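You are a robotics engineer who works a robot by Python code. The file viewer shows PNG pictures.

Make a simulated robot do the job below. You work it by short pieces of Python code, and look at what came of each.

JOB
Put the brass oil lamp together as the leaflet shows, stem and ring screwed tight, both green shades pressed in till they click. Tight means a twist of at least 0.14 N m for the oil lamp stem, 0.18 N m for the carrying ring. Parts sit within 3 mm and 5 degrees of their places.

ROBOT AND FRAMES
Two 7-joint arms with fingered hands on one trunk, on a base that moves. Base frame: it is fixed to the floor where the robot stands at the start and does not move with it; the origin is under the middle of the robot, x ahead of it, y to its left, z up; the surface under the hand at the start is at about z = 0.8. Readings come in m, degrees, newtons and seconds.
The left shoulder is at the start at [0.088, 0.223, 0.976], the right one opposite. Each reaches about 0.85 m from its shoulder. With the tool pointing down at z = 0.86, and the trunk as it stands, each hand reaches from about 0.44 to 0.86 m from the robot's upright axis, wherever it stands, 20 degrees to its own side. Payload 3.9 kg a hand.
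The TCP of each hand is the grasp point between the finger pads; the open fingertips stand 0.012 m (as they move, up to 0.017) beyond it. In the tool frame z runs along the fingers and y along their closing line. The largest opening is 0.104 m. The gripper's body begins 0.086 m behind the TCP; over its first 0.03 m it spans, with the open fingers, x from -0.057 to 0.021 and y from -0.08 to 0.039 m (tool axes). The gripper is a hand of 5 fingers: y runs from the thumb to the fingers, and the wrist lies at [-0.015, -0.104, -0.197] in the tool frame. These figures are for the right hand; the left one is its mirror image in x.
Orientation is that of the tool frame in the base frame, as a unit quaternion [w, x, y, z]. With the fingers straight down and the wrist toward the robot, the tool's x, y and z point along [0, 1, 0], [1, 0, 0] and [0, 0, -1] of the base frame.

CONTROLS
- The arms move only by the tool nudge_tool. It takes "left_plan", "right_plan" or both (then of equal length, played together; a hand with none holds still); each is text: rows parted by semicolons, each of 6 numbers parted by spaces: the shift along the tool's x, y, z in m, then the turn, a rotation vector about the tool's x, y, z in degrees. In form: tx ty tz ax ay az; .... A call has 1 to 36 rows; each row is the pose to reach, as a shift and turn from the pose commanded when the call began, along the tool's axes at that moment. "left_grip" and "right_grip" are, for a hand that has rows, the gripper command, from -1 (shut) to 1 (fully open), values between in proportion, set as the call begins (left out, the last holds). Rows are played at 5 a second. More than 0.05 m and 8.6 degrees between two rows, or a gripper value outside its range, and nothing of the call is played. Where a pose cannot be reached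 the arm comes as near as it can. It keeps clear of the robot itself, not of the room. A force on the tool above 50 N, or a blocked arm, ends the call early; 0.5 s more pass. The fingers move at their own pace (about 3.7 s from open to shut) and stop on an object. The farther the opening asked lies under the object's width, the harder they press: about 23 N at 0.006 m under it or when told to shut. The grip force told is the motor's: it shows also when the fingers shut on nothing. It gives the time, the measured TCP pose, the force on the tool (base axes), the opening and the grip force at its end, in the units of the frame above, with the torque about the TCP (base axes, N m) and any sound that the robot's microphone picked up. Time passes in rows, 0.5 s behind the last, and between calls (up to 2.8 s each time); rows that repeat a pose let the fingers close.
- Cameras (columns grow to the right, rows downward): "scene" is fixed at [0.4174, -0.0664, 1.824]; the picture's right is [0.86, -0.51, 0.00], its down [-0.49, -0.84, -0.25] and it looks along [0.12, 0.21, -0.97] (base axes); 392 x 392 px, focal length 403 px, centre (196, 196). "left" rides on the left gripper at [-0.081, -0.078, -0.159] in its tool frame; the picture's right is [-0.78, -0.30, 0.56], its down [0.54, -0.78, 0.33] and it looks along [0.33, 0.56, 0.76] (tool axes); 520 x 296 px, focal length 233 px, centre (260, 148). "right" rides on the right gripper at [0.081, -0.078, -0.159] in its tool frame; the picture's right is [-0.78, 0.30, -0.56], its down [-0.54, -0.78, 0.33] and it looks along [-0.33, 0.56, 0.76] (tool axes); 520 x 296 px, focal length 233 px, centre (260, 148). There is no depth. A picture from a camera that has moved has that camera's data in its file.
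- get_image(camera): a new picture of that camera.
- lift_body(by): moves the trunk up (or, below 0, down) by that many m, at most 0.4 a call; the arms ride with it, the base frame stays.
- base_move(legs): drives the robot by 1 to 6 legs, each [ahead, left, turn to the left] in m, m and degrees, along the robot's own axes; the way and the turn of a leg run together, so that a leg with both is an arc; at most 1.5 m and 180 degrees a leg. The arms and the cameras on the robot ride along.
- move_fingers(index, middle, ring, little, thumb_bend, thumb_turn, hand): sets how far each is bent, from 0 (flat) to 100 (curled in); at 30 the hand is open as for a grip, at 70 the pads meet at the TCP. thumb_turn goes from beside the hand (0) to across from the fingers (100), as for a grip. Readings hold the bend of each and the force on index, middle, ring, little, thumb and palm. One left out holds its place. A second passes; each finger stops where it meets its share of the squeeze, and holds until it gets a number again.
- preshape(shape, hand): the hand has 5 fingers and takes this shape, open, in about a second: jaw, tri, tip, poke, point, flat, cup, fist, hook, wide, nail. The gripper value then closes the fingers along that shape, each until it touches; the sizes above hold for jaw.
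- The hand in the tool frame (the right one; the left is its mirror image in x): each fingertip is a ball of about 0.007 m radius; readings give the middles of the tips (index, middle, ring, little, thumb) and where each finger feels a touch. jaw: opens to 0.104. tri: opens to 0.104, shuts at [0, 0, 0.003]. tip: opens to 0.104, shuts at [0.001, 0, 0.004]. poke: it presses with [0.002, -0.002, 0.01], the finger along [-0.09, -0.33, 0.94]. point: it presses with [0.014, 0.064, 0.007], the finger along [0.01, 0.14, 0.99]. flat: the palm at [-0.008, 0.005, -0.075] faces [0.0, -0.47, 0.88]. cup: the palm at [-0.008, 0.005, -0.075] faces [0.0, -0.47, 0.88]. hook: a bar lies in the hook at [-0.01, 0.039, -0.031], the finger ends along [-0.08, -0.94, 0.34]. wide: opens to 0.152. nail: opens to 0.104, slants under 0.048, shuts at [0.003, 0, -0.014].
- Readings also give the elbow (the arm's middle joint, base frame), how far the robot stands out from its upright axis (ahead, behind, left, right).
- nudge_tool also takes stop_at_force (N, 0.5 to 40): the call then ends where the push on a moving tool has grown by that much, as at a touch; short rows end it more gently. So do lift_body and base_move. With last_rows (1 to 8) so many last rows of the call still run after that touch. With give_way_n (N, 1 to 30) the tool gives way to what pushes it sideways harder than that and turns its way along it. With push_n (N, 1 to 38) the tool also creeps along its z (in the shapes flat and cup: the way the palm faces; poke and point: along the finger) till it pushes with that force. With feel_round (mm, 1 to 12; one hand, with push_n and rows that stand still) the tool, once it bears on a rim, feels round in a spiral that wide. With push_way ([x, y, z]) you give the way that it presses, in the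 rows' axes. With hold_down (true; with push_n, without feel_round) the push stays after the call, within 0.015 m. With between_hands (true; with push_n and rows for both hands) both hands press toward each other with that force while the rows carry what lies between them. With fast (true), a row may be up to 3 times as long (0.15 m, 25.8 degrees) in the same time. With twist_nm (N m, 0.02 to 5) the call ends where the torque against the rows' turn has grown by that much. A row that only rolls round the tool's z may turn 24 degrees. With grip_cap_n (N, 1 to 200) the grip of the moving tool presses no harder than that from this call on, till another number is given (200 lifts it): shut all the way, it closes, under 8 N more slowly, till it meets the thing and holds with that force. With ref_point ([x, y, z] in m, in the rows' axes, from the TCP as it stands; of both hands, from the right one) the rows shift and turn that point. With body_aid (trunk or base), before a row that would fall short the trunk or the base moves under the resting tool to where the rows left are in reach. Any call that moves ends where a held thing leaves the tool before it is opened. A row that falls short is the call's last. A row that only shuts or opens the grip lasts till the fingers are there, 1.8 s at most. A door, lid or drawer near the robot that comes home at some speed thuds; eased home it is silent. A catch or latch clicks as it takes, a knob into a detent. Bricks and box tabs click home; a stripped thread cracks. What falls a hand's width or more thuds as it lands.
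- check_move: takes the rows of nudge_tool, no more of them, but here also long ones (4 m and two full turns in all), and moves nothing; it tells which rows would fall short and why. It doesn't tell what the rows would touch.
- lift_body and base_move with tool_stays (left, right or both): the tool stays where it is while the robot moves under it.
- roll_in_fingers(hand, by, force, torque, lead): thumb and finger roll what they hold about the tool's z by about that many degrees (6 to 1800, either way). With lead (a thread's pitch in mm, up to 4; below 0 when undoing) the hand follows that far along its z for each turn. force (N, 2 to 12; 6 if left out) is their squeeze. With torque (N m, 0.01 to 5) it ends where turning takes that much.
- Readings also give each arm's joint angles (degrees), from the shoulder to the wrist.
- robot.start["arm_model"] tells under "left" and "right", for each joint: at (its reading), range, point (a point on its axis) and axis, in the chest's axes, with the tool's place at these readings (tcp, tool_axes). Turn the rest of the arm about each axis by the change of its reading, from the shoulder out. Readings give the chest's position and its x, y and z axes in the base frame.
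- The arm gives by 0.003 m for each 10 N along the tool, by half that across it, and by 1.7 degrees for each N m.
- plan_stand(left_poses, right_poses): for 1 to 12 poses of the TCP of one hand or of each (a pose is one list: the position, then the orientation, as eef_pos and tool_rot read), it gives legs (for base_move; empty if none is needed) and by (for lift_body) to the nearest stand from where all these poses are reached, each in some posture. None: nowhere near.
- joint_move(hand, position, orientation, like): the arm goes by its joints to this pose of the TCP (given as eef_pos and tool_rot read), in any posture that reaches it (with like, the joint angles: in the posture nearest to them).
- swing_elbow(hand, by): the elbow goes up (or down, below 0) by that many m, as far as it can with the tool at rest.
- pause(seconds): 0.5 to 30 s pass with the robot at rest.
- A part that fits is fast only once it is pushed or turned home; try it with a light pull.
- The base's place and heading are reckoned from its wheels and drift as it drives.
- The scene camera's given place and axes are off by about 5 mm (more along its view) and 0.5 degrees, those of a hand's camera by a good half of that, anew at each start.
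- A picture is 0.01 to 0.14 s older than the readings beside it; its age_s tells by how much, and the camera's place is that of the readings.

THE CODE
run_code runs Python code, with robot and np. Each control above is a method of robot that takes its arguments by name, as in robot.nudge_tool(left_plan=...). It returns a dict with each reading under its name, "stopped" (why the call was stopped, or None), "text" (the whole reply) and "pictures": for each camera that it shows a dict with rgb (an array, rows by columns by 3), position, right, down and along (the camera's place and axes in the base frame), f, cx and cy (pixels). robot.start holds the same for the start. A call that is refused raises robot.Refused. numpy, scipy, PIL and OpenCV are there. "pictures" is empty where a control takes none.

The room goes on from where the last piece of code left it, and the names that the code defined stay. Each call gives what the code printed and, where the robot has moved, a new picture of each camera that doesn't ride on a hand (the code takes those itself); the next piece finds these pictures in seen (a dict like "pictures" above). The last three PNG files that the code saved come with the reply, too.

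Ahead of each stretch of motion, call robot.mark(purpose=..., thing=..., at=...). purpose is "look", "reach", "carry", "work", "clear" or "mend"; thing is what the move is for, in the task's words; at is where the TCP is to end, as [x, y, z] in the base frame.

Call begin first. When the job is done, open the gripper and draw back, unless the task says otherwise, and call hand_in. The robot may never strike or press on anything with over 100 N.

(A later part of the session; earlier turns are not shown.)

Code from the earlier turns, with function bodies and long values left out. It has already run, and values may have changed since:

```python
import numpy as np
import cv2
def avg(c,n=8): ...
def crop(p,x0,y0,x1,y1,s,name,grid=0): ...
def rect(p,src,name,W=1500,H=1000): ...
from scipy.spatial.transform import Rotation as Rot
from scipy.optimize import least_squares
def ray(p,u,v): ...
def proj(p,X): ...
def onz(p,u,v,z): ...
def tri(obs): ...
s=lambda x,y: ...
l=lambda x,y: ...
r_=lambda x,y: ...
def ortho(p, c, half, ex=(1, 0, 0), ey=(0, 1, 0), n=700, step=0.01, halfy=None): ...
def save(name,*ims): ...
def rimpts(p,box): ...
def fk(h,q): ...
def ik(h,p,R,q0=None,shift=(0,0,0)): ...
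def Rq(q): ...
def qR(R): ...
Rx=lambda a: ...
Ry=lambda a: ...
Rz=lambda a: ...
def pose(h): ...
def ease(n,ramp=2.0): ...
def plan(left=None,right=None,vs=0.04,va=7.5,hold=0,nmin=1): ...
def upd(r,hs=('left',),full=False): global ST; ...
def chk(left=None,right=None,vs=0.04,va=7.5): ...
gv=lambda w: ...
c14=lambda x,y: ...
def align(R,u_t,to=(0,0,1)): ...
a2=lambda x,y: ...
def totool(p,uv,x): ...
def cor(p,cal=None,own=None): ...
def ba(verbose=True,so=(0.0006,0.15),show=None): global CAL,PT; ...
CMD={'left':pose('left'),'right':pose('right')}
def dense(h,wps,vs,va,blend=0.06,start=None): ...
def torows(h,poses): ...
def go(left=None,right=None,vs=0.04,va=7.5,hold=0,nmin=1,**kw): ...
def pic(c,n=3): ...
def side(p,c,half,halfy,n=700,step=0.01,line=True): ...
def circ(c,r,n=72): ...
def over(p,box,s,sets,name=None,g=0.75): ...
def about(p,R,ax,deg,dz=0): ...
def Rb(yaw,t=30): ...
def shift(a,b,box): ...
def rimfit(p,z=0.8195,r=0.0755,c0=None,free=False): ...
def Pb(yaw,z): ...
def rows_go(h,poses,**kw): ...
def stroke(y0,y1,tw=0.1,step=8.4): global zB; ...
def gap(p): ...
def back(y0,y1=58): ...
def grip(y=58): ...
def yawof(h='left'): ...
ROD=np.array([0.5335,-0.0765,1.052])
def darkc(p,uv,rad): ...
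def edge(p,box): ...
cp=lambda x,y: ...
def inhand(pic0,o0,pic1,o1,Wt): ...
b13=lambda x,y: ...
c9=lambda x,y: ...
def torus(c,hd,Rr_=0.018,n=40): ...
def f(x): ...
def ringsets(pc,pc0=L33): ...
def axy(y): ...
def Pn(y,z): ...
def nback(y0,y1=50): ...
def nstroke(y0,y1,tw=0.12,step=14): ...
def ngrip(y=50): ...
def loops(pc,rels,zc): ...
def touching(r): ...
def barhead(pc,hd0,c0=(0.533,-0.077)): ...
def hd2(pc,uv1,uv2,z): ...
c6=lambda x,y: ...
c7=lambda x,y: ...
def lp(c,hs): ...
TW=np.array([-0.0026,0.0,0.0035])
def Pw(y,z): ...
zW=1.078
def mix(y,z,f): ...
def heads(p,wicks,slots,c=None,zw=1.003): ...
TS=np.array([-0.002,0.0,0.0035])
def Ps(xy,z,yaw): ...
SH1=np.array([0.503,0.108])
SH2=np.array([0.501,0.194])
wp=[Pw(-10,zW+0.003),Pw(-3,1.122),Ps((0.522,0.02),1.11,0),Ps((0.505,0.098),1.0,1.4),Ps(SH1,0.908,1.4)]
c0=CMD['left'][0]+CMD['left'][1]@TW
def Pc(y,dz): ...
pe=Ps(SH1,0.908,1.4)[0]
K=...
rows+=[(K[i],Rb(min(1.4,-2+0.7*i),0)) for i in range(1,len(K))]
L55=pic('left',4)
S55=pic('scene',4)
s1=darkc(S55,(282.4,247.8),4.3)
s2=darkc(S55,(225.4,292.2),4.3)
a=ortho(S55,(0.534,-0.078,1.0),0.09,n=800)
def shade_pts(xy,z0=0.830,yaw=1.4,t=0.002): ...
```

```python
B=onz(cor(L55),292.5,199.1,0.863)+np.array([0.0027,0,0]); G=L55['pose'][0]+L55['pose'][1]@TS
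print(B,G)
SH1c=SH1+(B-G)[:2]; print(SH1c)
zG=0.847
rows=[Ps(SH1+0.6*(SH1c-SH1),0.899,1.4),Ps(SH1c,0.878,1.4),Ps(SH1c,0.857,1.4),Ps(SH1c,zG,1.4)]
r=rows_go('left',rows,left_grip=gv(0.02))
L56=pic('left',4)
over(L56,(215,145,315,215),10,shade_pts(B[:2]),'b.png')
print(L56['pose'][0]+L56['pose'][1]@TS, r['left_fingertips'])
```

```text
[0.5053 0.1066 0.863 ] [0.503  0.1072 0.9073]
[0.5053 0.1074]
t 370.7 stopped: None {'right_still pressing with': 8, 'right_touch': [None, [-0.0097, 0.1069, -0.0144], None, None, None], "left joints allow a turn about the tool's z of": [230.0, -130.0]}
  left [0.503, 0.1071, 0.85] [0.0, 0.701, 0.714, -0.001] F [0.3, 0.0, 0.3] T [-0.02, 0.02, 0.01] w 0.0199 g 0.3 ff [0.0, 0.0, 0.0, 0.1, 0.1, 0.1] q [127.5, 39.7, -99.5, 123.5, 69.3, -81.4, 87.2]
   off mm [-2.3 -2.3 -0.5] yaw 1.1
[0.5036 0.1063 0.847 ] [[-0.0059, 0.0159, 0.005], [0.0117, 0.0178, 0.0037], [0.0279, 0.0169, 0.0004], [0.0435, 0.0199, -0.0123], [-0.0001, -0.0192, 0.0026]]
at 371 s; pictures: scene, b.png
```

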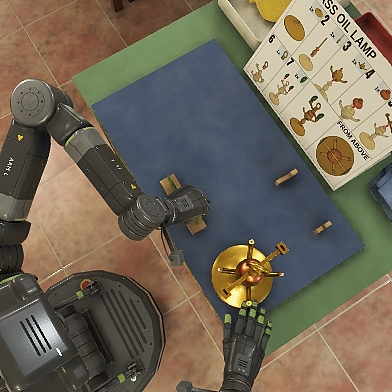

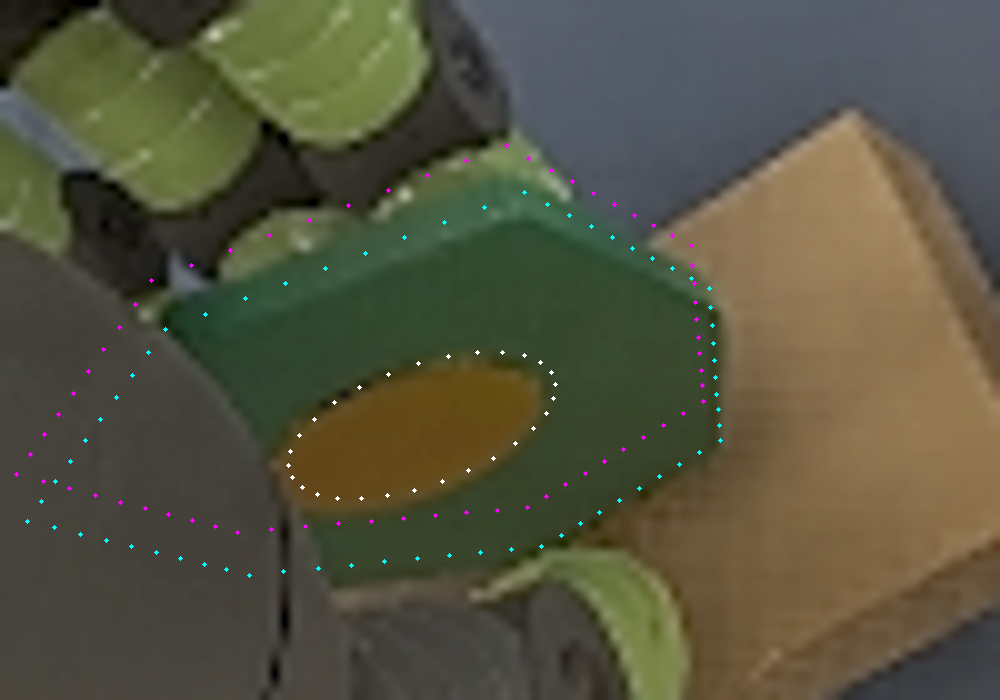

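```python
SH1c=SH1c+[0.001,0]
r=rows_go('left',[Ps(SH1c,zG,1.4)]*5,left_grip=-1,grip_cap_n=200)
print(r['left_fingertips'])
L57=pic('left',4)
over(L57,(215,145,315,215),10,shade_pts(B[:2]),'b.png')
```

```text
t 372.5 stopped: None {'left_mean force': [-0.49, 0.14, 0.22], 'left_touch': [[-0.0075, 0.0015, 0.0031], [0.01, 0.0011, 0.0044], [0.0239, -0.0002, -0.0009], None, [-0.0007, -0.003, 0.0019]], 'right_mean force': [0.34, -2.08, 7.02], 'right_still pressing with': 8, 'right_touch': [[0.0122, 0.0976, -0.0204], [-0.0105, 0.107, -0.0171], None, None, None], "left joints allow a turn about the tool's z of": [230.0, -130.0]}
  left [0.5042, 0.1084, 0.8485] [-0.001, 0.701, 0.713, -0.001] F [-2.5, 0.4, -0.4] T [-0.01, 0.0, -0.02] w 0.0002 g 22.6 ff [10.4, 6.1, 2.7, 0.0, 21.3, 0.0] q [127.5, 39.8, -99.5, 123.3, 69.3, -81.3, 86.9]
   off mm [-2.1 -1.  -2. ] yaw 1.0
[[-0.0072, 0.0064, 0.0032], [0.0093, 0.0054, 0.0037], [0.0265, 0.0022, 0.0013], [0.0427, 0.0025, -0.0123], [-0.0017, -0.0081, 0.0022]]
at 372 s; pictures: scene, b.png
```

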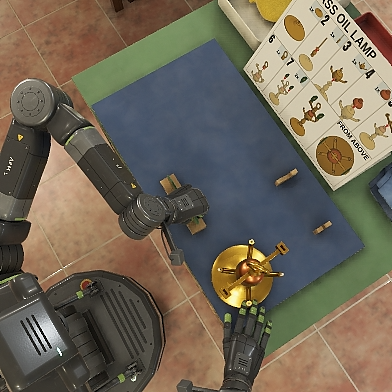

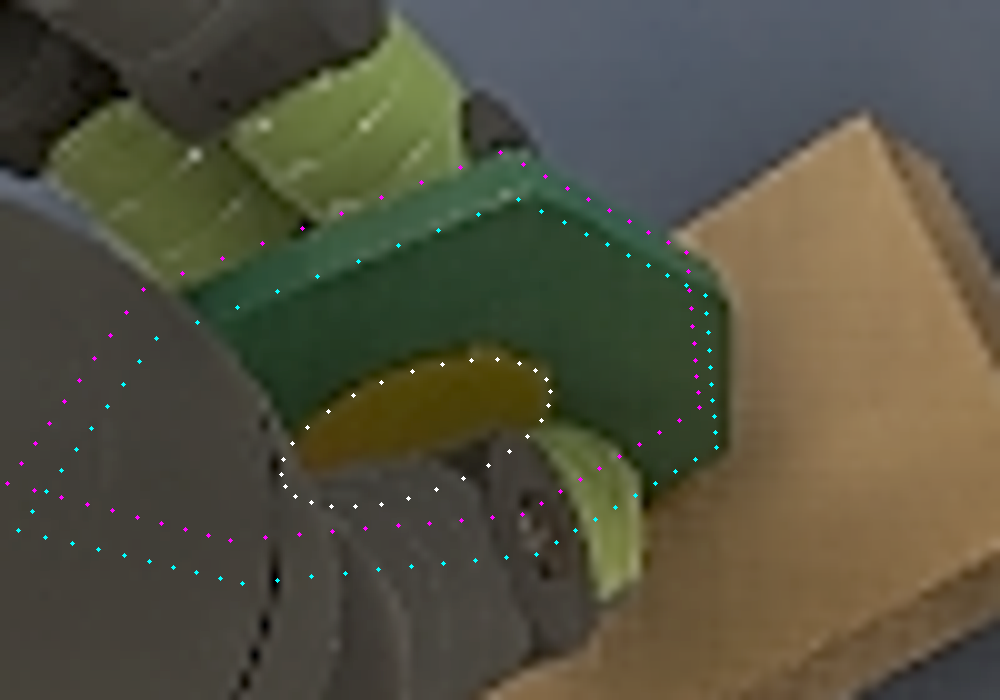

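```python
robot.mark(purpose='carry',thing='green shade',at=[0.606,-0.066,1.053])
xy=SH1c-[0.0005,0]
r=rows_go('left',[Ps(xy,zG+d,1.4) for d in (0.003,0.009,0.017,0.03,0.052,0.075)])
print(r['left_fingertips'])
L58=pic('left',4)
crop(L58,215,145,315,215,10,'b.png',5)
```

```text
t 374.2 stopped: None {'left_touch': [[-0.0125, -0.0005, 0.0021], [0.0116, 0.0027, 0.0042], [0.0224, 0.0021, -0.0019], None, [-0.0022, -0.0029, 0.0024]], 'right_still pressing with': 8, 'right_touch': [[0.0117, 0.0961, -0.0169], [-0.0105, 0.1063, -0.0152], None, None, None], "left joints allow a turn about the tool's z of": [210.0, -130.0]}
  left [0.506, 0.1069, 0.9245] [-0.001, 0.701, 0.713, -0.002] F [-0.1, 0.5, -1.0] T [0.01, 0.01, -0.02] w 0.0002 g 23.3 ff [14.4, 9.5, 1.6, 0.0, 24.1, 0.1] q [134.4, 39.0, -94.0, 117.9, 79.8, -85.4, 80.3]
   off mm [ 0.2 -2.5 -1. ] yaw 1.0
[[-0.0122, 0.0043, 0.0029], [0.0116, 0.0082, 0.0054], [0.0278, -0.0009, -0.002], [0.0427, 0.0025, -0.0123], [-0.0007, -0.0076, 0.0024]]
at 374 s; pictures: scene, b.png
```

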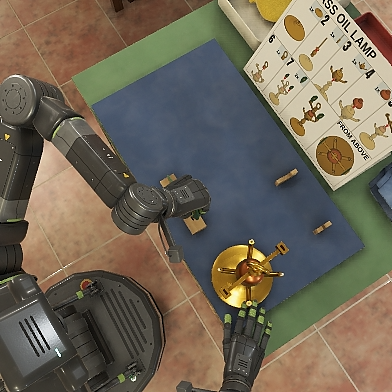

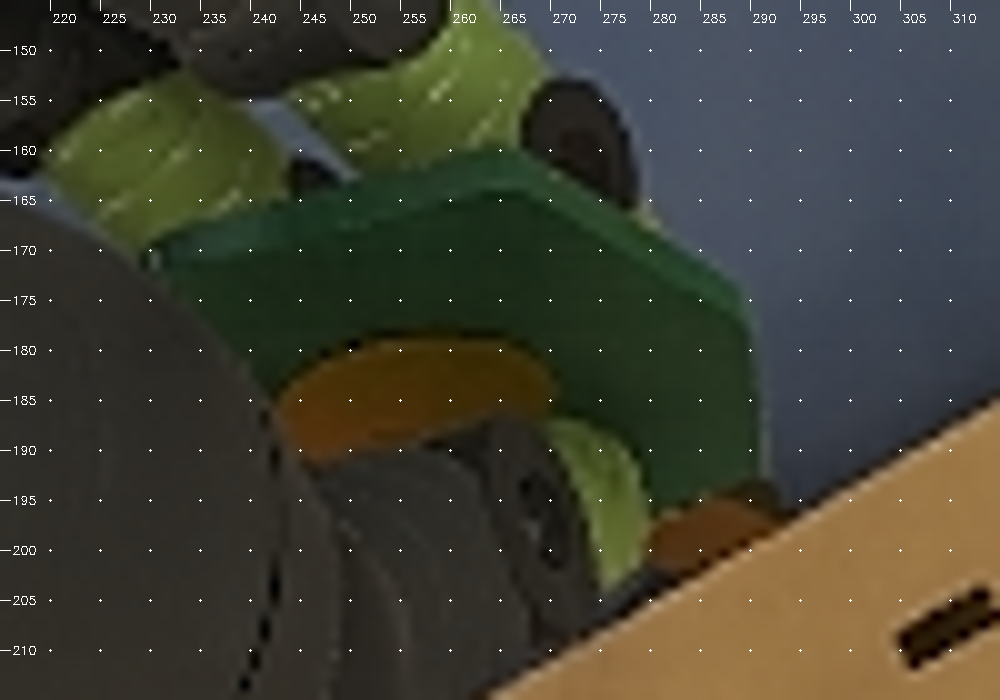

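```python
from scipy.ndimage import map_coordinates, gaussian_filter
# shade frame: a across (tool x), b normal (tool y), c down (tool z); origin at plate's bottom centre
M0=dict(wb=0.010,w=0.024,h1=0.026,h2=0.053,h3=0.064,hb=0.033,rb=0.011,t=0.002,tb=0.0007,w2=0.024)
def verts(M): return np.array([[-M['wb'],0],[-M['w'],-M['h1']],[-M['w2'],-M['h2']],[0,-M['h3']],[M['w2'],-M['h2']],[M['w'],-M['h1']],[M['wb'],0]])
def edge3(M,e,n=12):
    kind,i,s,u0,u1=e; u=np.linspace(u0,u1,n)
    if kind=='e':
        V=verts(M); f=lambda u:V[i]+(V[(i+1)%7]-V[i])*u[:,None]; b=s*M['t']
    else:
        f=lambda u:np.c_[M['rb']*np.cos(np.radians(u)),-M['hb']-M['rb']*np.sin(np.radians(u))]; b=s*(M['t']+M['tb'])
    A=f(u);B_=f(u+(u1-u0)*1e-3)
    return np.c_[A[:,0],0*u+b,A[:,1]],np.c_[B_[:,0],0*u+b,B_[:,1]]
def toolproj(pc,x,X):
    P_,R_=pc['pose']; return proj(cor(pc),P_+(x[:3]+X@Rot.from_rotvec(x[3:6]).as_matrix().T)@R_.T)
def findedges(pc,x,M,E,rad):
    g=np.sqrt(pc['rgb'].astype(float)); out=[]
    s=np.arange(-rad,rad+.01,0.05)
    for e in E:
        A,B_=edge3(M,e); a=toolproj(pc,x,A); d=toolproj(pc,x,B_)-a; d/=np.linalg.norm(d,axis=1)[:,None]; nn=np.c_[-d[:,1],d[:,0]]
        def samp(o): 
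            Q=a[:,None,:]+(s[None,:,None]+o)*nn[:,None,:]-.5
            return sum(np.stack([map_coordinates(g[...,k],[Q[...,1]+j*d[:,1,None],Q[...,0]+j*d[:,0,None]],order=1) for k in range(3)],-1) for j in (-1,-.5,0,.5,1))
        G=np.linalg.norm(samp(.6)-samp(-.6),axis=-1); W=np.clip(G-0.7*G.max(1,keepdims=True),0,None); o=(W*s).sum(1)/W.sum(1)
        out.append((a+o[:,None]*nn,nn))
    return out
def eres(pc,x,M,E,F): return np.concatenate([((toolproj(pc,x,edge3(M,e)[0])-q)*nn).sum(1) for e,(q,nn) in zip(E,F)])
def showfit(pc,x,M,box,s,F=None,extra=()):
    P_,R_=pc['pose']; W=lambda X:P_+(x[:3]+X@Rot.from_rotvec(x[3:6]).as_matrix().T)@R_.T
    sets=[W(np.concatenate([edge3(M,('e',i,-1,0,1))[0] for i in range(7)])),W(np.concatenate([edge3(M,('e',i,1,0,1))[0] for i in (1,2,3)])),W(edge3(M,('b',0,-1,0,360),30)[0])]+[W(X) for X in extra]
    im=over(pc,box,s,sets)
    for q,nn in (F or []):
        for uv in q: cv2.drawMarker(im,(int((uv[0]-box[0])*s),int((uv[1]-box[1])*s)),(255,0,0),0,5)
    return im
def x_from_world(pc,xy,z0=0.830,yaw=1.4):
    P_,R_=pc['pose']; return np.r_[R_.T@(np.r_[xy,z0]-P_),Rot.from_matrix(R_.T@Rb(yaw,0)).as_rotvec()]
E55=[('e',0,-1,.15,.8),('e',1,1,.15,.85),('e',2,1,.1,.9),('e',3,1,.1,.85),('e',5,-1,.45,.9),('e',6,-1,.1,.9),('e',2,-1,.1,.9),('b',0,-1,160,380)]
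E56=[('e',0,-1,.15,.85),('e',1,1,.2,.85),('e',2,1,.1,.85),('e',1,-1,.1,.7),('e',2,-1,.1,.85),('e',5,-1,.3,.8),('e',6,-1,.2,.9),('b',0,-1,160,360)]
x55=x_from_world(L55,B[:2]); x56=x_from_world(L56,(0.5043,0.107)); M=dict(M0); keys=list(M0)
for it,rad in enumerate((2,1.6,1.3)):
    F55=findedges(L55,x55,M,E55,rad); F56=findedges(L56,x56,M,E56,rad)
    def f(v):
        Mm=dict(zip(keys,v[9:])); rv=v[6:9]
        xa=np.r_[v[:3],rv]; xb=np.r_[v[3:6],rv]
        return np.r_[eres(L55,xa,Mm,E55,F55)/0.3,eres(L56,xb,Mm,E56,F56)/0.3,(v[9:]-[M0[k] for k in keys])/0.001,(v[2]-v[5]-(L55['pose'][0][2]-L56['pose'][0][2]))/0.0003,rv/0.01]
    res=least_squares(f,np.r_[x55[:3],x56[:3],x55[3:],[M[k] for k in keys]],x_scale=0.001,loss='soft_l1'); v=res.x
    M=dict(zip(keys,v[9:])); x55=np.r_[v[:3],v[6:9]]; x56=np.r_[v[3:6],v[6:9]]
print({k:round(float(v_),4) for k,v_ in M.items()},x55,x56,np.degrees(x56[3:]),np.std(res.fun))
save('a.png',showfit(L55,x55,M,(255,160,320,225),10,F55),showfit(L56,x56,M,(225,150,295,215),10,F56))
```

```text
{'wb': 0.01, 'w': 0.0237, 'h1': 0.0232, 'h2': 0.0526, 'h3': 0.063, 'hb': 0.0341, 'rb': 0.0107, 't': 0.0018, 'tb': 0.0005, 'w2': 0.0235} [-0.0038  0.0011  0.079  -0.0087 -0.0004 -0.0155] [-0.002  -0.0005  0.0185 -0.0087 -0.0004 -0.0155] [-0.4956 -0.0217 -0.8907] 0.9624633961763164
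at 374 s; pictures: a.png
```

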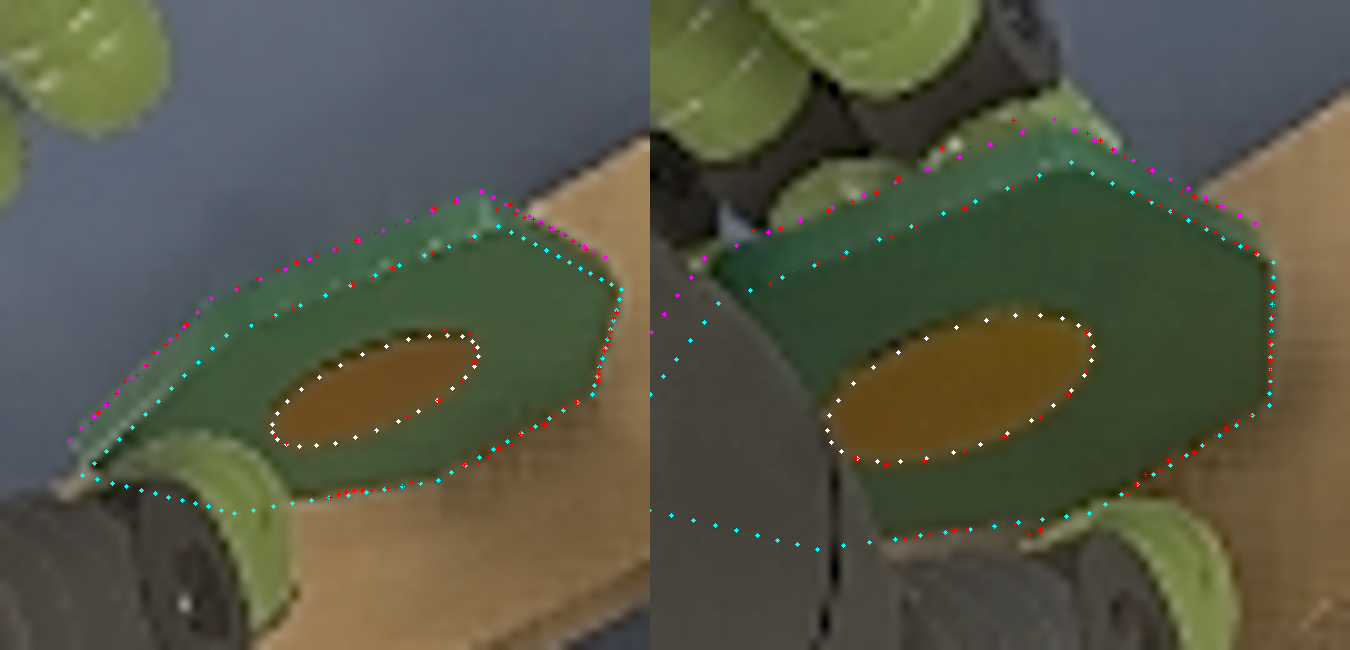

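```python
EH=[('e',0,-1,.12,.85),('e',1,1,.25,.85),('e',2,1,.1,.85),('e',1,-1,.1,.8),('e',2,-1,.1,.85),('b',0,-1,95,200),('b',0,-1,200,235)]
def fithand(pc,corners,x0,E=EH):
    V=verts(M); X=np.array([[V[i,0],-M['t'],V[i,1]] for i in corners]); uv=np.array(list(corners.values()))
    Gp=np.array([0.002,0,-0.015])
    def pri(x): return (x[:3]+Rot.from_rotvec(x[3:]).apply(Gp)-[0,-0.0005,0.003])/[0.002,0.0007,0.0012]
    x=least_squares(lambda x:np.r_[((toolproj(pc,x,X)-uv)/0.5).ravel(),pri(x),x[3:]/0.3],x0,x_scale=0.001).x
    for rad in (1.6,1.3,1.2):
        F=findedges(pc,x,M,E,rad)
        res=least_squares(lambda x:np.r_[eres(pc,x,M,E,F)/0.6,pri(x)],x,x_scale=0.001,loss='soft_l1'); x=res.x
    C=np.linalg.inv(res.jac.T@res.jac)
    print('pos',np.round(x[:3]*1000,1),'rot',np.round(np.degrees(x[3:]),1),'sd',np.round(np.sqrt(np.diag(C))*[1e3,1e3,1e3,57,57,57],1),'rms px',round(np.std(res.fun)*0.6,2))
    return x,F
xh,F=fithand(L58,{0:(291.5,193.5),1:(289.7,177),2:(266,163.8),3:(229.5,172.5)},x56)
def tabpts(L=0.012,w=0.006,t=0.002): return np.concatenate([np.linspace([-w,-t,0],[-w,-t,L],8),np.linspace([-w,-t,L],[w,-t,L],8),np.linspace([-w,t,0],[-w,t,L],8),np.linspace([-w,-t,0],[w,-t,0],8)])
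save('a.png',showfit(L58,xh,M,(225,150,305,215),12,F,[tabpts()]))
im=over(L58,(275,185,300,210),32,[],g=0.5); save('b.png',im)
```

```text
pos [-5.8 -3.1 17.8] rot [ 7.  -3.1  7.6] sd [0.5 0.5 0.9 0.5 0.6 0.7] rms px 0.24
at 374 s; pictures: a.png, b.png
```

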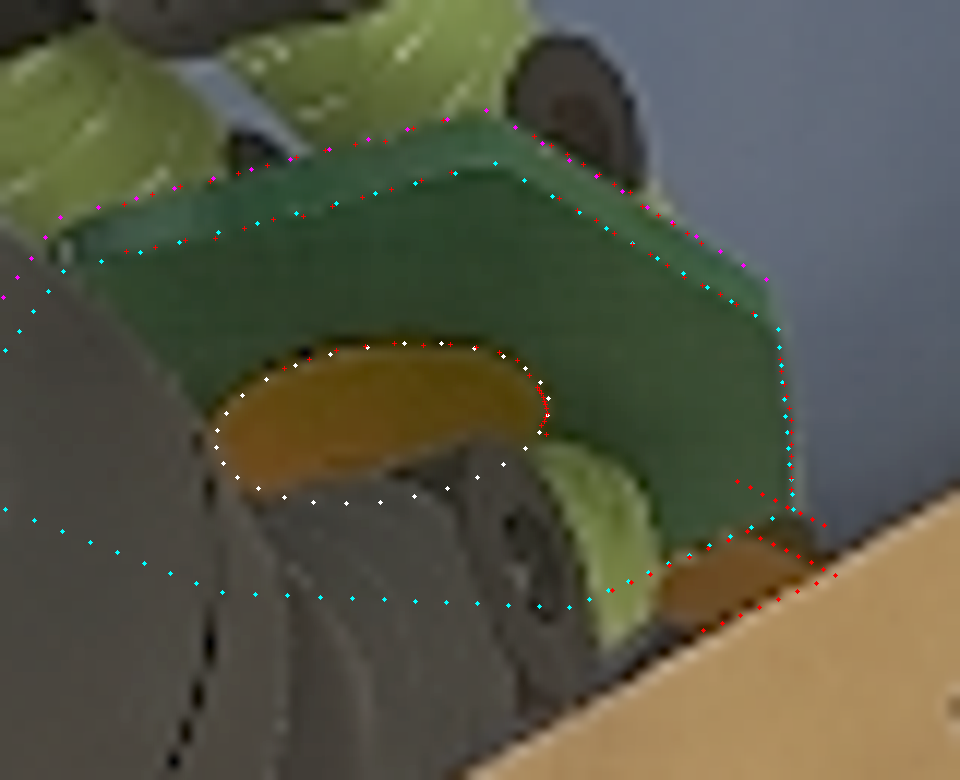

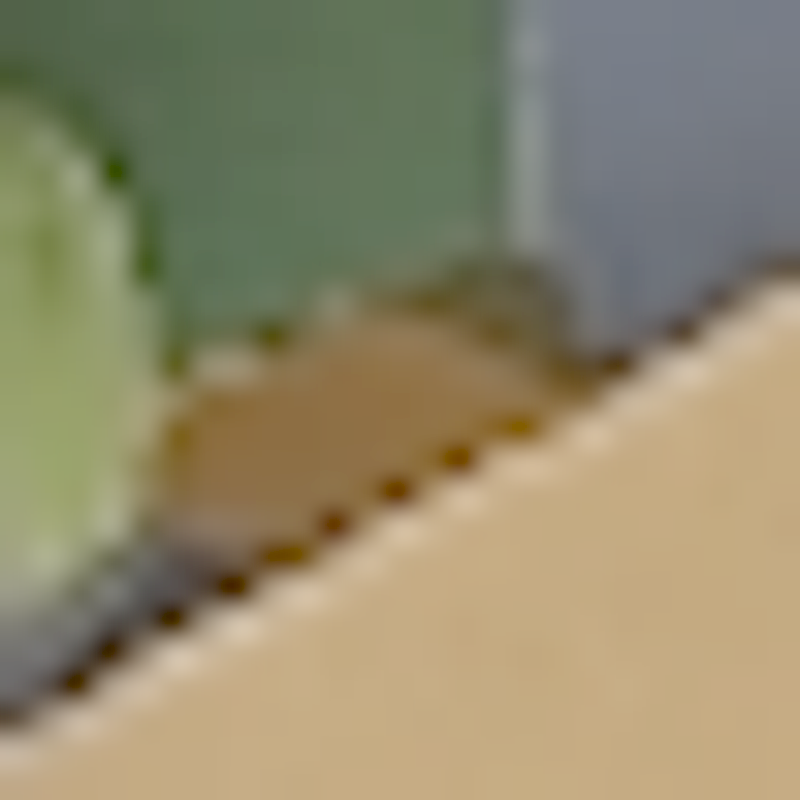

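```python
def Ph(xy,z,yaw,x=None):
    x=xh if x is None else x
    R=Rb(yaw,0)@Rot.from_rotvec(x[3:]).as_matrix().T
    return (np.r_[xy,z]-R@x[:3],R)
HB=6.6
SLF=np.array([0.607,-0.0675]); SLN=np.array([0.469,-0.0838])
tgt=Ph(SLF,1.054,HB); print(tgt[0])
wp=[Ph((0.53,0.085),1.03,1),Ph((0.605,-0.005),1.08,HB),Ph(SLF+[0,0.006],1.072,HB),tgt]
chk(left=wp)
r=go(left=wp)
print(r['left_fingertips'])
L59=pic('left',4); S59=pic('scene',4)
crop(L59,235,150,335,240,10,'b.png',5)
crop(L59,0,0,520,296,2,'a.png')
crop(S59,220,200,320,300,9,'c.png',10)
```

```text
[ 0.6066 -0.0625  1.0723]
{'left_plan': 11} every row is in reach
left fingertips at the last pose, as now bent (base frame): [[0.613, -0.076, 1.07], [0.611, -0.052, 1.069], [0.598, -0.039, 1.075], [0.596, -0.023, 1.087], [0.599, -0.067, 1.07]]
t 377.0 stopped: None {'left_touch': [[-0.0056, 0.002, 0.0027], [0.0106, 0.0009, 0.0039], [0.0233, 0.0017, -0.0016], None, [0.0001, -0.0019, 0.0032]], 'right_still pressing with': 8, 'right_touch': [None, [-0.0092, 0.1076, -0.0147], None, None, None], "left joints allow a turn about the tool's z of": [100.0, -20.0]}
  left [0.6055, -0.0653, 1.0721] [0.022, 0.615, 0.785, 0.063] F [0.4, -0.4, 0.4] T [0.01, -0.03, 0.01] w 0.0002 g 16.5 ff [8.9, 6.9, 3.6, 0.0, 14.9, 0.1] q [143.2, -5.2, -92.9, 57.5, 81.3, -95.0, 71.6]
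   off mm [-1.1 -2.8 -0.2] deg [-0.1 -0.1 -0.4]
[[-0.0053, 0.0057, 0.0041], [0.0113, 0.0063, 0.0042], [0.0267, -0.0001, -0.0005], [0.0427, 0.0025, -0.0123], [0.0, -0.0071, 0.0018]]
at 377 s; pictures: scene, b.png, a.png, c.png
```

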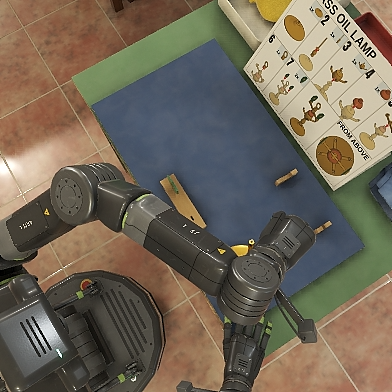

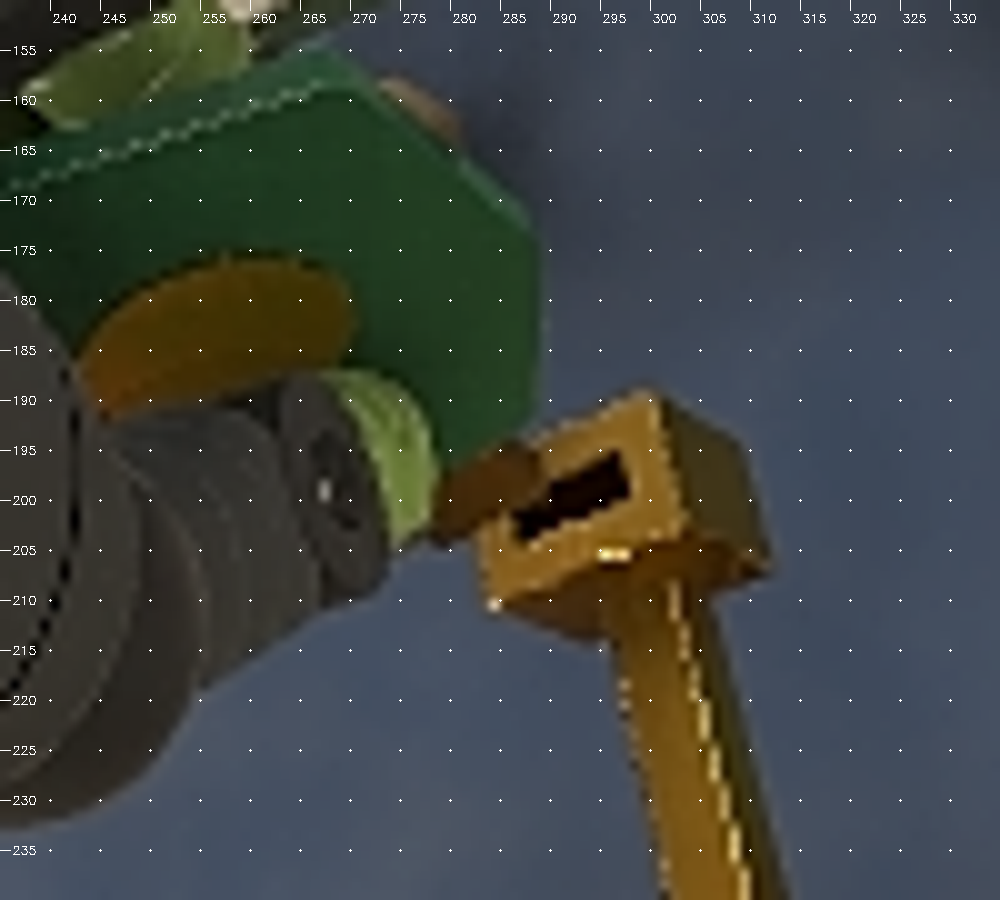

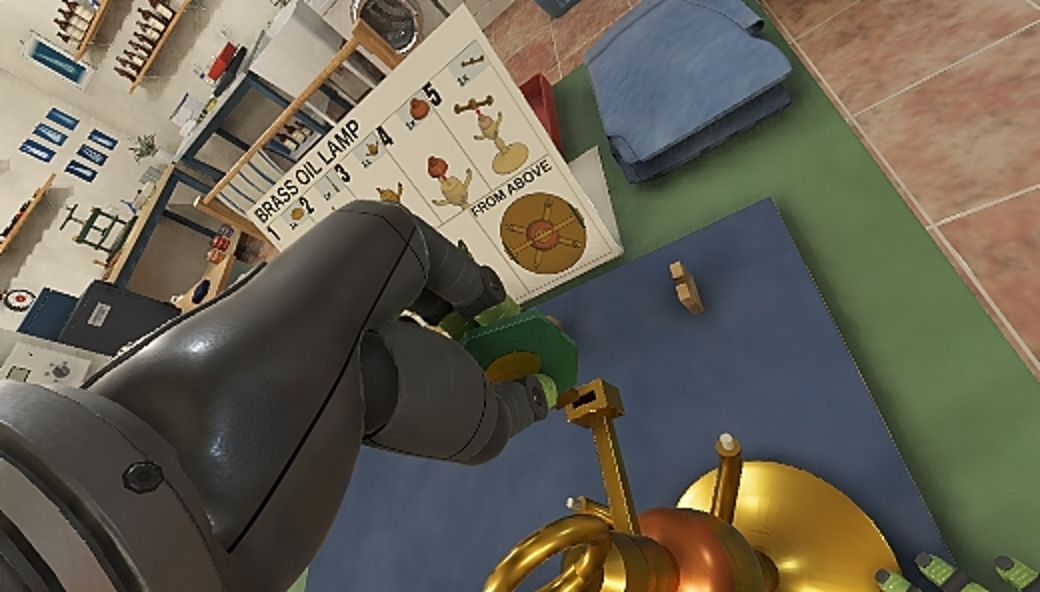

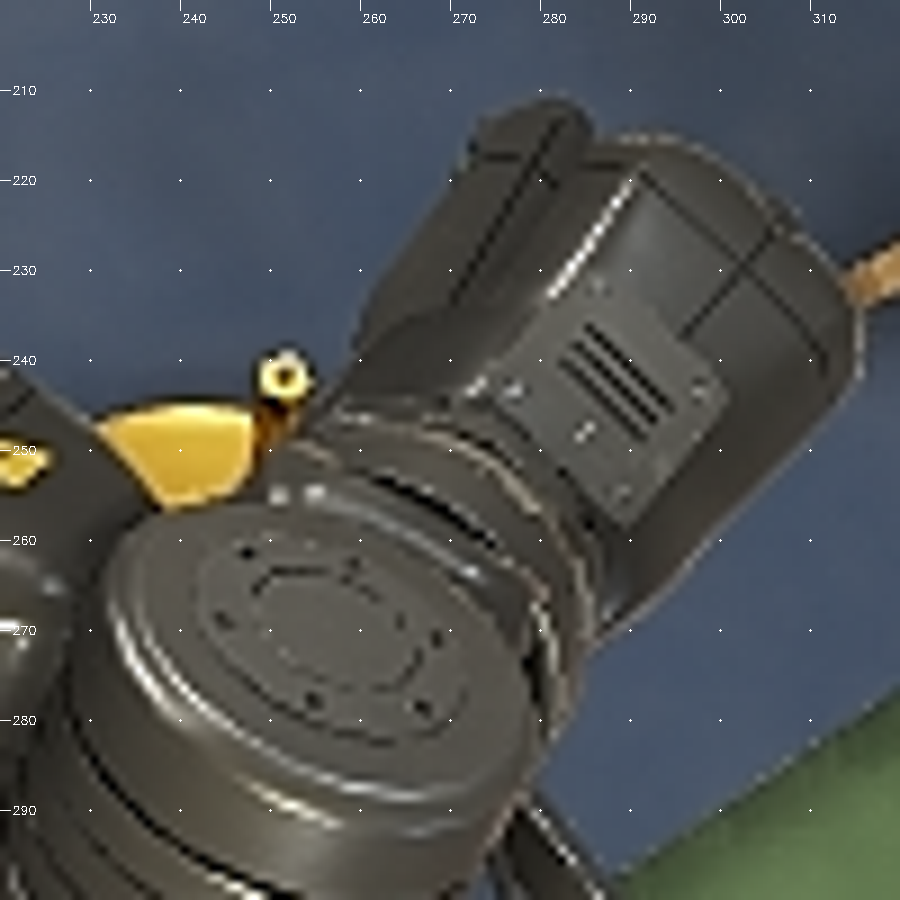

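```python
xh2,F=fithand(L59,{0:(288.7,192.5),1:(289,173.5),2:(268.7,157.7),3:(229.5,170.5)},xh)
def slotfit(pc,uvs,z=1.032):
    X=np.array([onz(cor(pc),*uv,z) for uv in uvs]); c=X.mean(0); d=(X[2]+X[3]-X[0]-X[1])/2; e=(X[0]+X[3]-X[1]-X[2])/2
    print('centre',c,'len',np.linalg.norm(d),'wid',np.linalg.norm(e),'heading',np.degrees(np.arctan2(d[1],d[0]))-90); return c
sc=slotfit(L59,[(296.6,194.8),(298.2,199.8),(286.7,204.5),(285.6,199.6)])
print(rimfit(L59,c0=(0.537,-0.076)))
def rect(c,a,b,hd): 
    Q=np.array([[-a,-b,0],[a,-b,0],[a,b,0],[-a,b,0],[-a,-b,0]]); return c+np.concatenate([np.linspace(Q[i],Q[i+1],8) for i in range(4)])@Rz(hd).T
def shade_world(pc,x):
    P_,R_=pc['pose']; Rs=R_@Rot.from_rotvec(x[3:]).as_matrix(); o=P_+R_@x[:3]
    print('origin',o,'tip',o+Rs@[0,0,0.011],'down',Rs[:,2],'yaw',np.degrees(np.arctan2(Rs[1,1],Rs[0,1]))); return o,Rs
shade_world(L59,xh2)
save('a.png',showfit(L59,xh2,M,(225,150,305,215),12,F,[tabpts(0.011,0.0058,0.0018)]))
over(L59,(272,182,318,222),22,[rect(sc,0.0025,0.0065,HB),rect(sc,0.007,0.0112,HB),rect(sc-[0,0,0.017],0.007,0.0112,HB)],'b.png',g=0.6);
```

```text
pos [-3.3 -2.1 17.5] rot [ 6.3  1.9 -0.6] sd [0.5 0.5 0.9 0.6 0.6 0.9] rms px 0.38
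centre [ 0.6092 -0.0678  1.032 ] len 0.01277982571950688 wid 0.005167740836032058 heading 6.281030162705235
(array([ 0.5368, -0.0759,  0.0767]), 36, np.float64(0.0003559557919029843))
origin [ 0.6077 -0.0679  1.0545] tip [ 0.6076 -0.067   1.0435] down [-0.0032  0.0789 -0.9969] yaw 14.71205482439053
at 377 s; pictures: a.png, b.png
```

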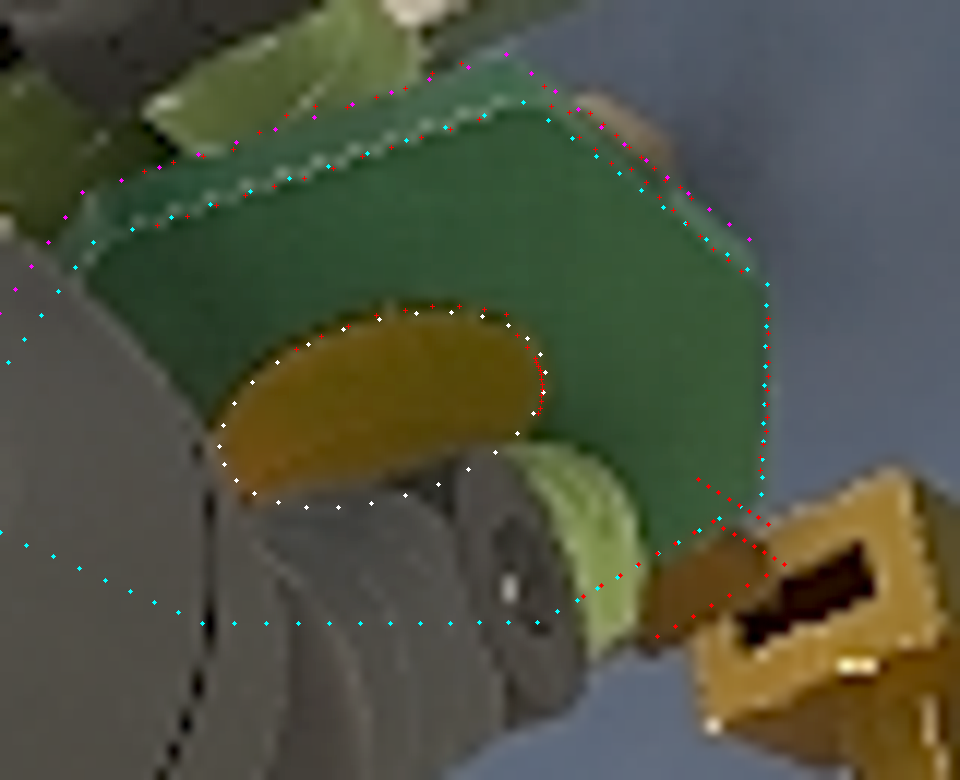

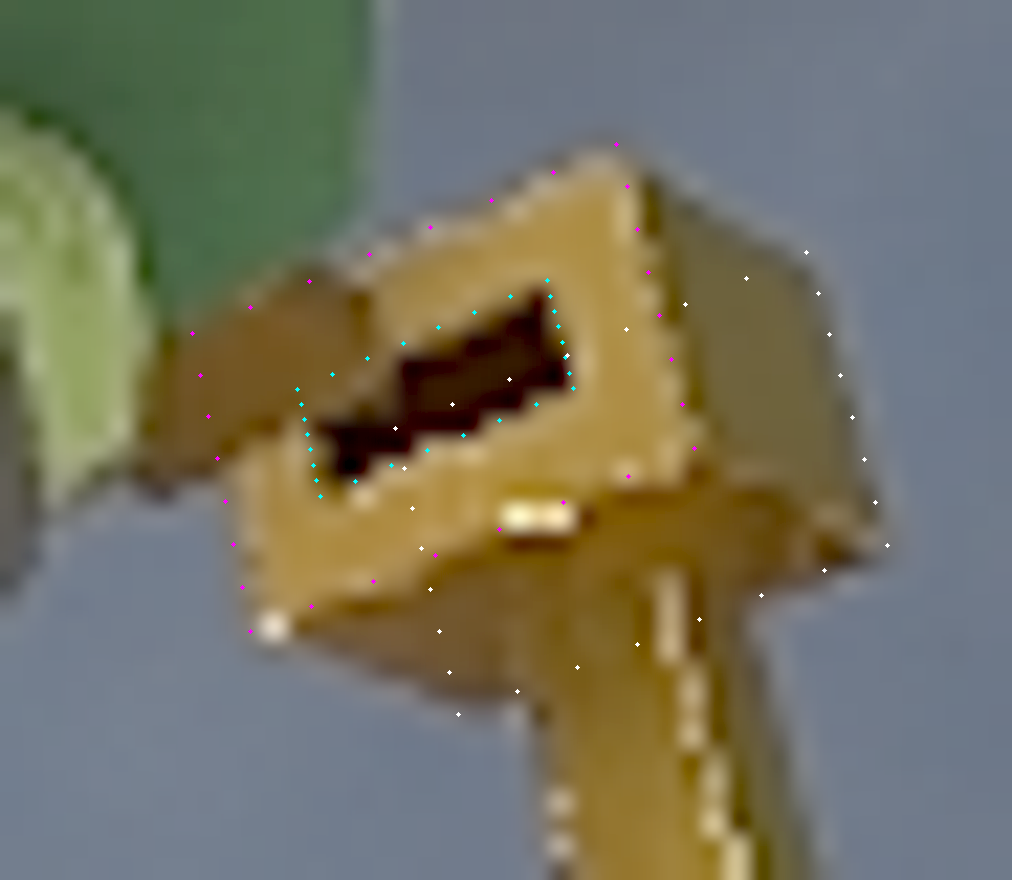

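```python
xh=xh2.copy()
o,_=shade_world(L59,xh); oc=CMD['left'][0]+CMD['left'][1]@xh[:3]
SLF=(oc+np.array([0.6090,-0.0680,0])-o)[:2]; print(oc,SLF)
r=go(left=[Ph(SLF,1.0505,HB)],nmin=3)
print(r['left_fingertips'])
L60=pic('left',4)
xh2,F=fithand(L60,{0:(288.7,192.5),1:(289,173.5),2:(268.7,157.7),3:(229.5,170.5)},xh)
shade_world(L60,xh2)
save('a.png',showfit(L60,xh2,M,(225,150,305,215),12,F,[tabpts(0.011,0.0058,0.0018)]))
over(L60,(268,182,314,222),22,[],'b.png',g=0.6);
```

```text
origin [ 0.6077 -0.0679  1.0545] tip [ 0.6076 -0.067   1.0435] down [-0.0032  0.0789 -0.9969] yaw 14.71205482439053
[ 0.6074 -0.0649  1.0546] [ 0.6087 -0.0651]
t 378.1 stopped: None {'left_touch': [[-0.0065, 0.0022, 0.0031], [0.0109, 0.0014, 0.0038], [0.0226, 0.001, -0.0018], None, [0.0001, -0.0017, 0.0028]], 'right_still pressing with': 8, 'right_touch': [None, [-0.0108, 0.1069, -0.0153], None, None, None], "left joints allow a turn about the tool's z of": [100.0, -30.0]}
  left [0.6064, -0.063, 1.0689] [0.05, 0.67, 0.74, 0.026] F [-0.5, -0.4, -0.5] T [0.02, 0.0, 0.04] w 0.0002 g 15.9 ff [8.2, 6.7, 2.2, 0.0, 15.0, 0.0] q [140.9, 1.4, -89.4, 65.1, 81.5, -88.8, 69.5]
   off mm [-2.  -1.9  0.9] deg [-0.4  0.2 -0.3]
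[[-0.0065, 0.0064, 0.0041], [0.0113, 0.0063, 0.0042], [0.0283, -0.0006, -0.0001], [0.0427, 0.0025, -0.0123], [-0.0002, -0.0069, 0.0026]]
pos [-3.4 -1.8 18.2] rot [ 5.8  1.2 -1. ] sd [0.6 0.5 0.9 0.6 0.7 1. ] rms px 0.52
origin [ 0.6078 -0.0668  1.0506] tip [ 0.6079 -0.067   1.0396] down [ 0.0087 -0.0139 -0.9999] yaw 6.755219011420185
at 378 s; pictures: scene, a.png, b.png
```

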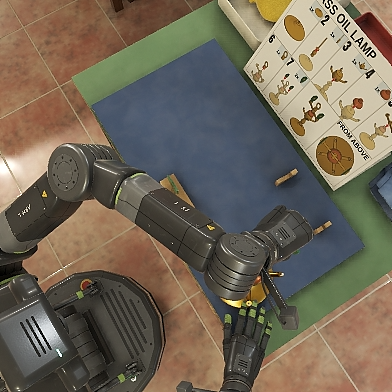

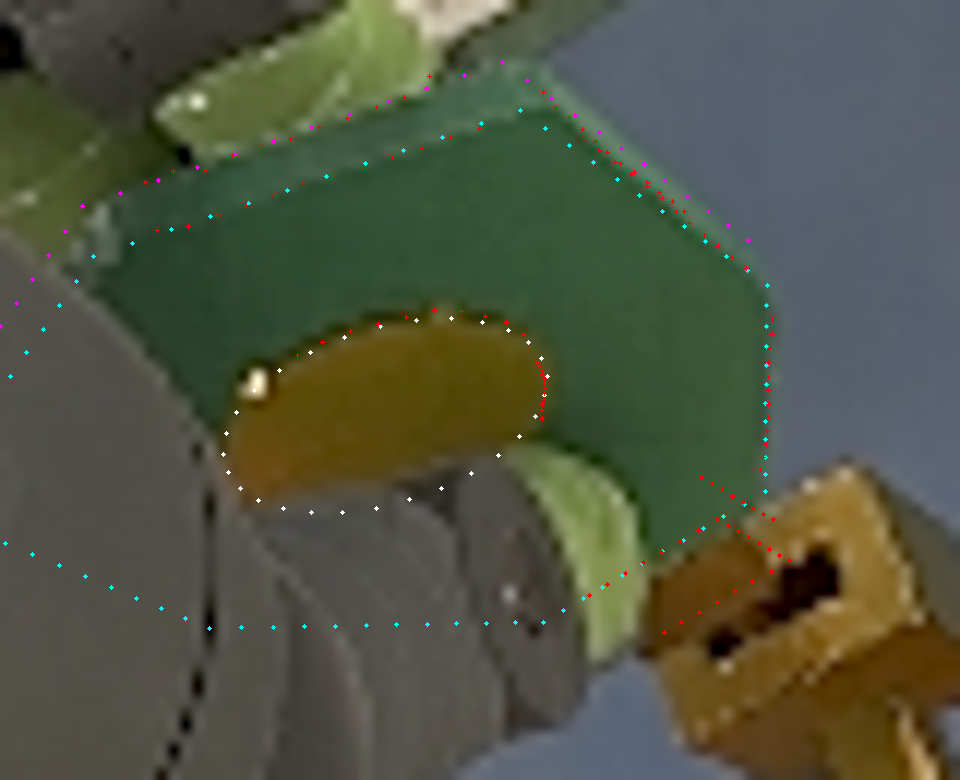

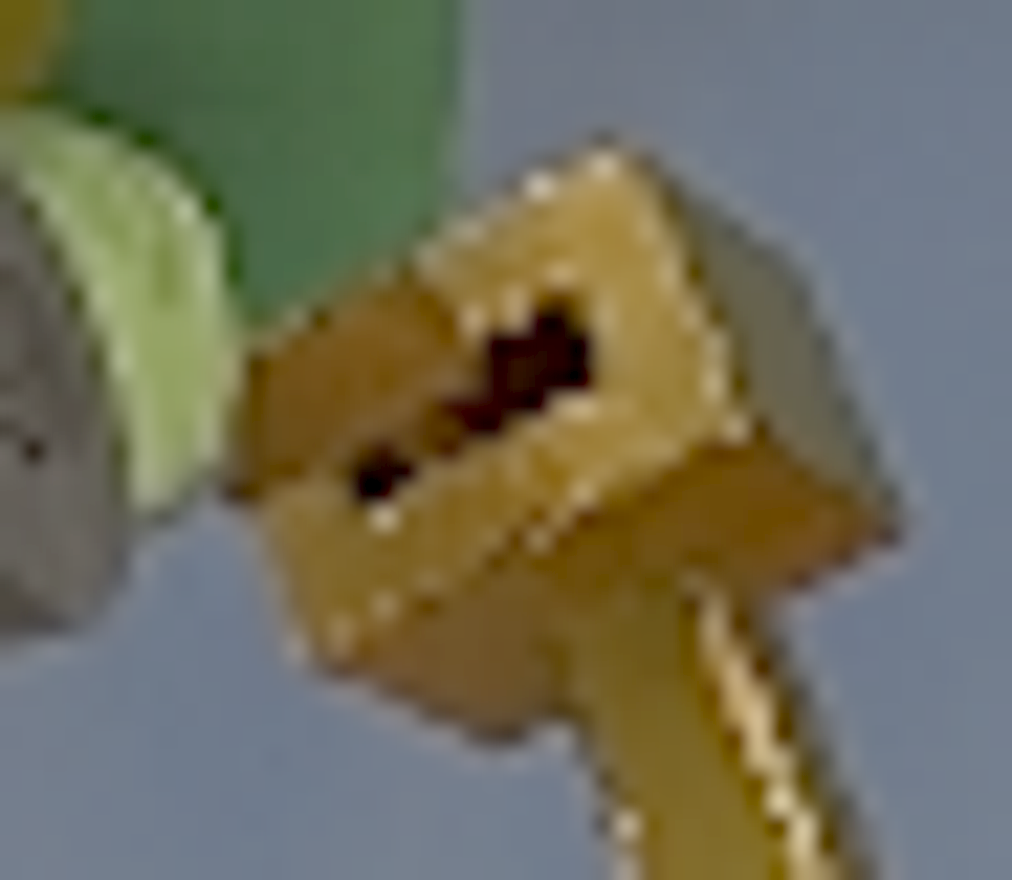

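```python
for z in (1.031,1.032,1.034): print(onz(cor(L60),289.5,200.4,z))
o,Rs=shade_world(L60,xh2)
sc=onz(cor(L60),289.5,200.4,1.032)
over(L60,(268,182,314,222),22,[rect(sc,0.0022,0.0063,HB),rect(sc,0.007,0.011,HB),o+np.outer(np.arange(0,0.0201,0.002),Rs[:,2]),rect(o,0.002,0.006,HB),rect(o+Rs[:,2]*0.009,0.002,0.006,HB)],'b.png',g=0.6);
```

```text
[ 0.608  -0.0672  1.031 ]
[ 0.6075 -0.0677  1.032 ]
[ 0.6066 -0.0685  1.034 ]
origin [ 0.6078 -0.0668  1.0506] tip [ 0.6079 -0.067   1.0396] down [ 0.0087 -0.0139 -0.9999] yaw 6.755219011420185
at 378 s; pictures: b.png
```

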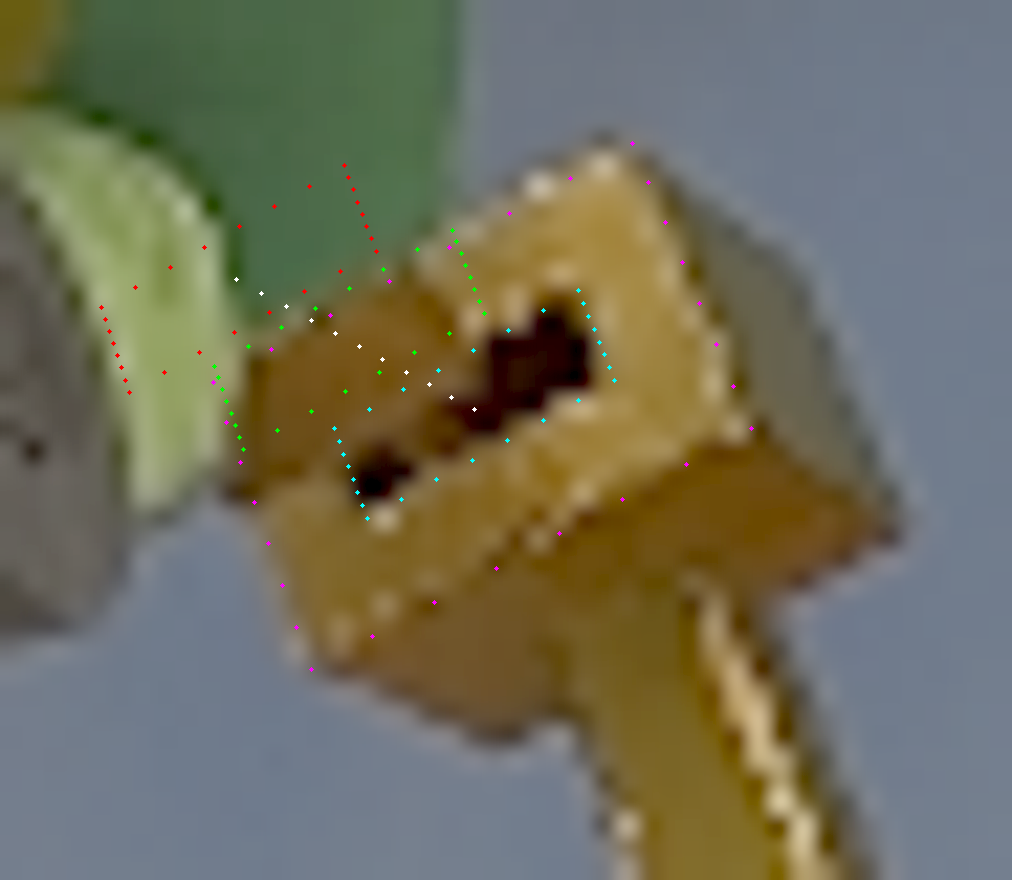

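```python
SLF=SLF+[-0.0001,-0.0005]
zs=np.arange(1.0485,1.028,-0.0016)
robot.mark(purpose='work',thing='green shade',at=[float(x) for x in Ph(SLF,1.032,HB)[0]])
r=rows_go('left',[Ph(SLF,z,HB) for z in zs],stop_at_force=4)
print(r['left_fingertips'])
L61=pic('left',4)
xh2,F=fithand(L61,{0:(288.7,192.5),1:(289,173.5),2:(268.7,157.7),3:(229.5,170.5)},xh)
shade_world(L61,xh2)
save('a.png',showfit(L61,xh2,M,(225,150,305,215),12,F))
over(L61,(262,178,308,218),22,[],'b.png',g=0.6);
```

```text
t 379.5 stopped: stopped in row 5 (left hand): the force on the tool changed by as much as was asked; the commanded pose now lies on the row's line, as far along as the tool got {'left_touch': [[-0.005, 0.0027, 0.0033], [0.0123, -0.0006, 0.0019], None, None, [0.0007, -0.0022, 0.0033]], 'right_still pressing with': 8, 'right_touch': [[0.0133, 0.0983, -0.0199], [-0.0088, 0.1079, -0.0186], None, None, None], "left joints allow a turn about the tool's z of": [100.0, -40.0], 'stopped in row 5 (left hand)': "the force on the tool changed by as much as was asked; the commanded pose now lies on the row's line, as far along as the tool got"}
  left [0.6072, -0.0648, 1.0647] [0.049, 0.669, 0.741, 0.026] F [-0.4, 0.0, 0.8] T [0.0, 0.01, -0.02] w 0.0002 g 22.1 ff [14.0, 6.9, 0.2, 0.0, 21.5, 0.0] q [141.3, 1.6, -90.6, 65.8, 82.3, -88.1, 70.2]
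   off mm [-1.1 -3.2 17.9] yaw 6.0
[[-0.004, 0.0069, 0.0035], [0.0141, 0.0032, 0.0027], [0.0283, -0.0006, -0.0001], [0.0427, 0.0025, -0.0123], [-0.0012, -0.0081, 0.0015]]
pos [-0.7 -1.  17.5] rot [ 6.2  3.9 -9.9] sd [0.6 0.6 1.  0.6 0.7 1.2] rms px 0.53
origin [ 0.608  -0.0651  1.0471] tip [ 0.6079 -0.0648  1.0361] down [-0.0102  0.0204 -0.9997] yaw 15.762484760811583
at 380 s; pictures: scene, a.png, b.png
```

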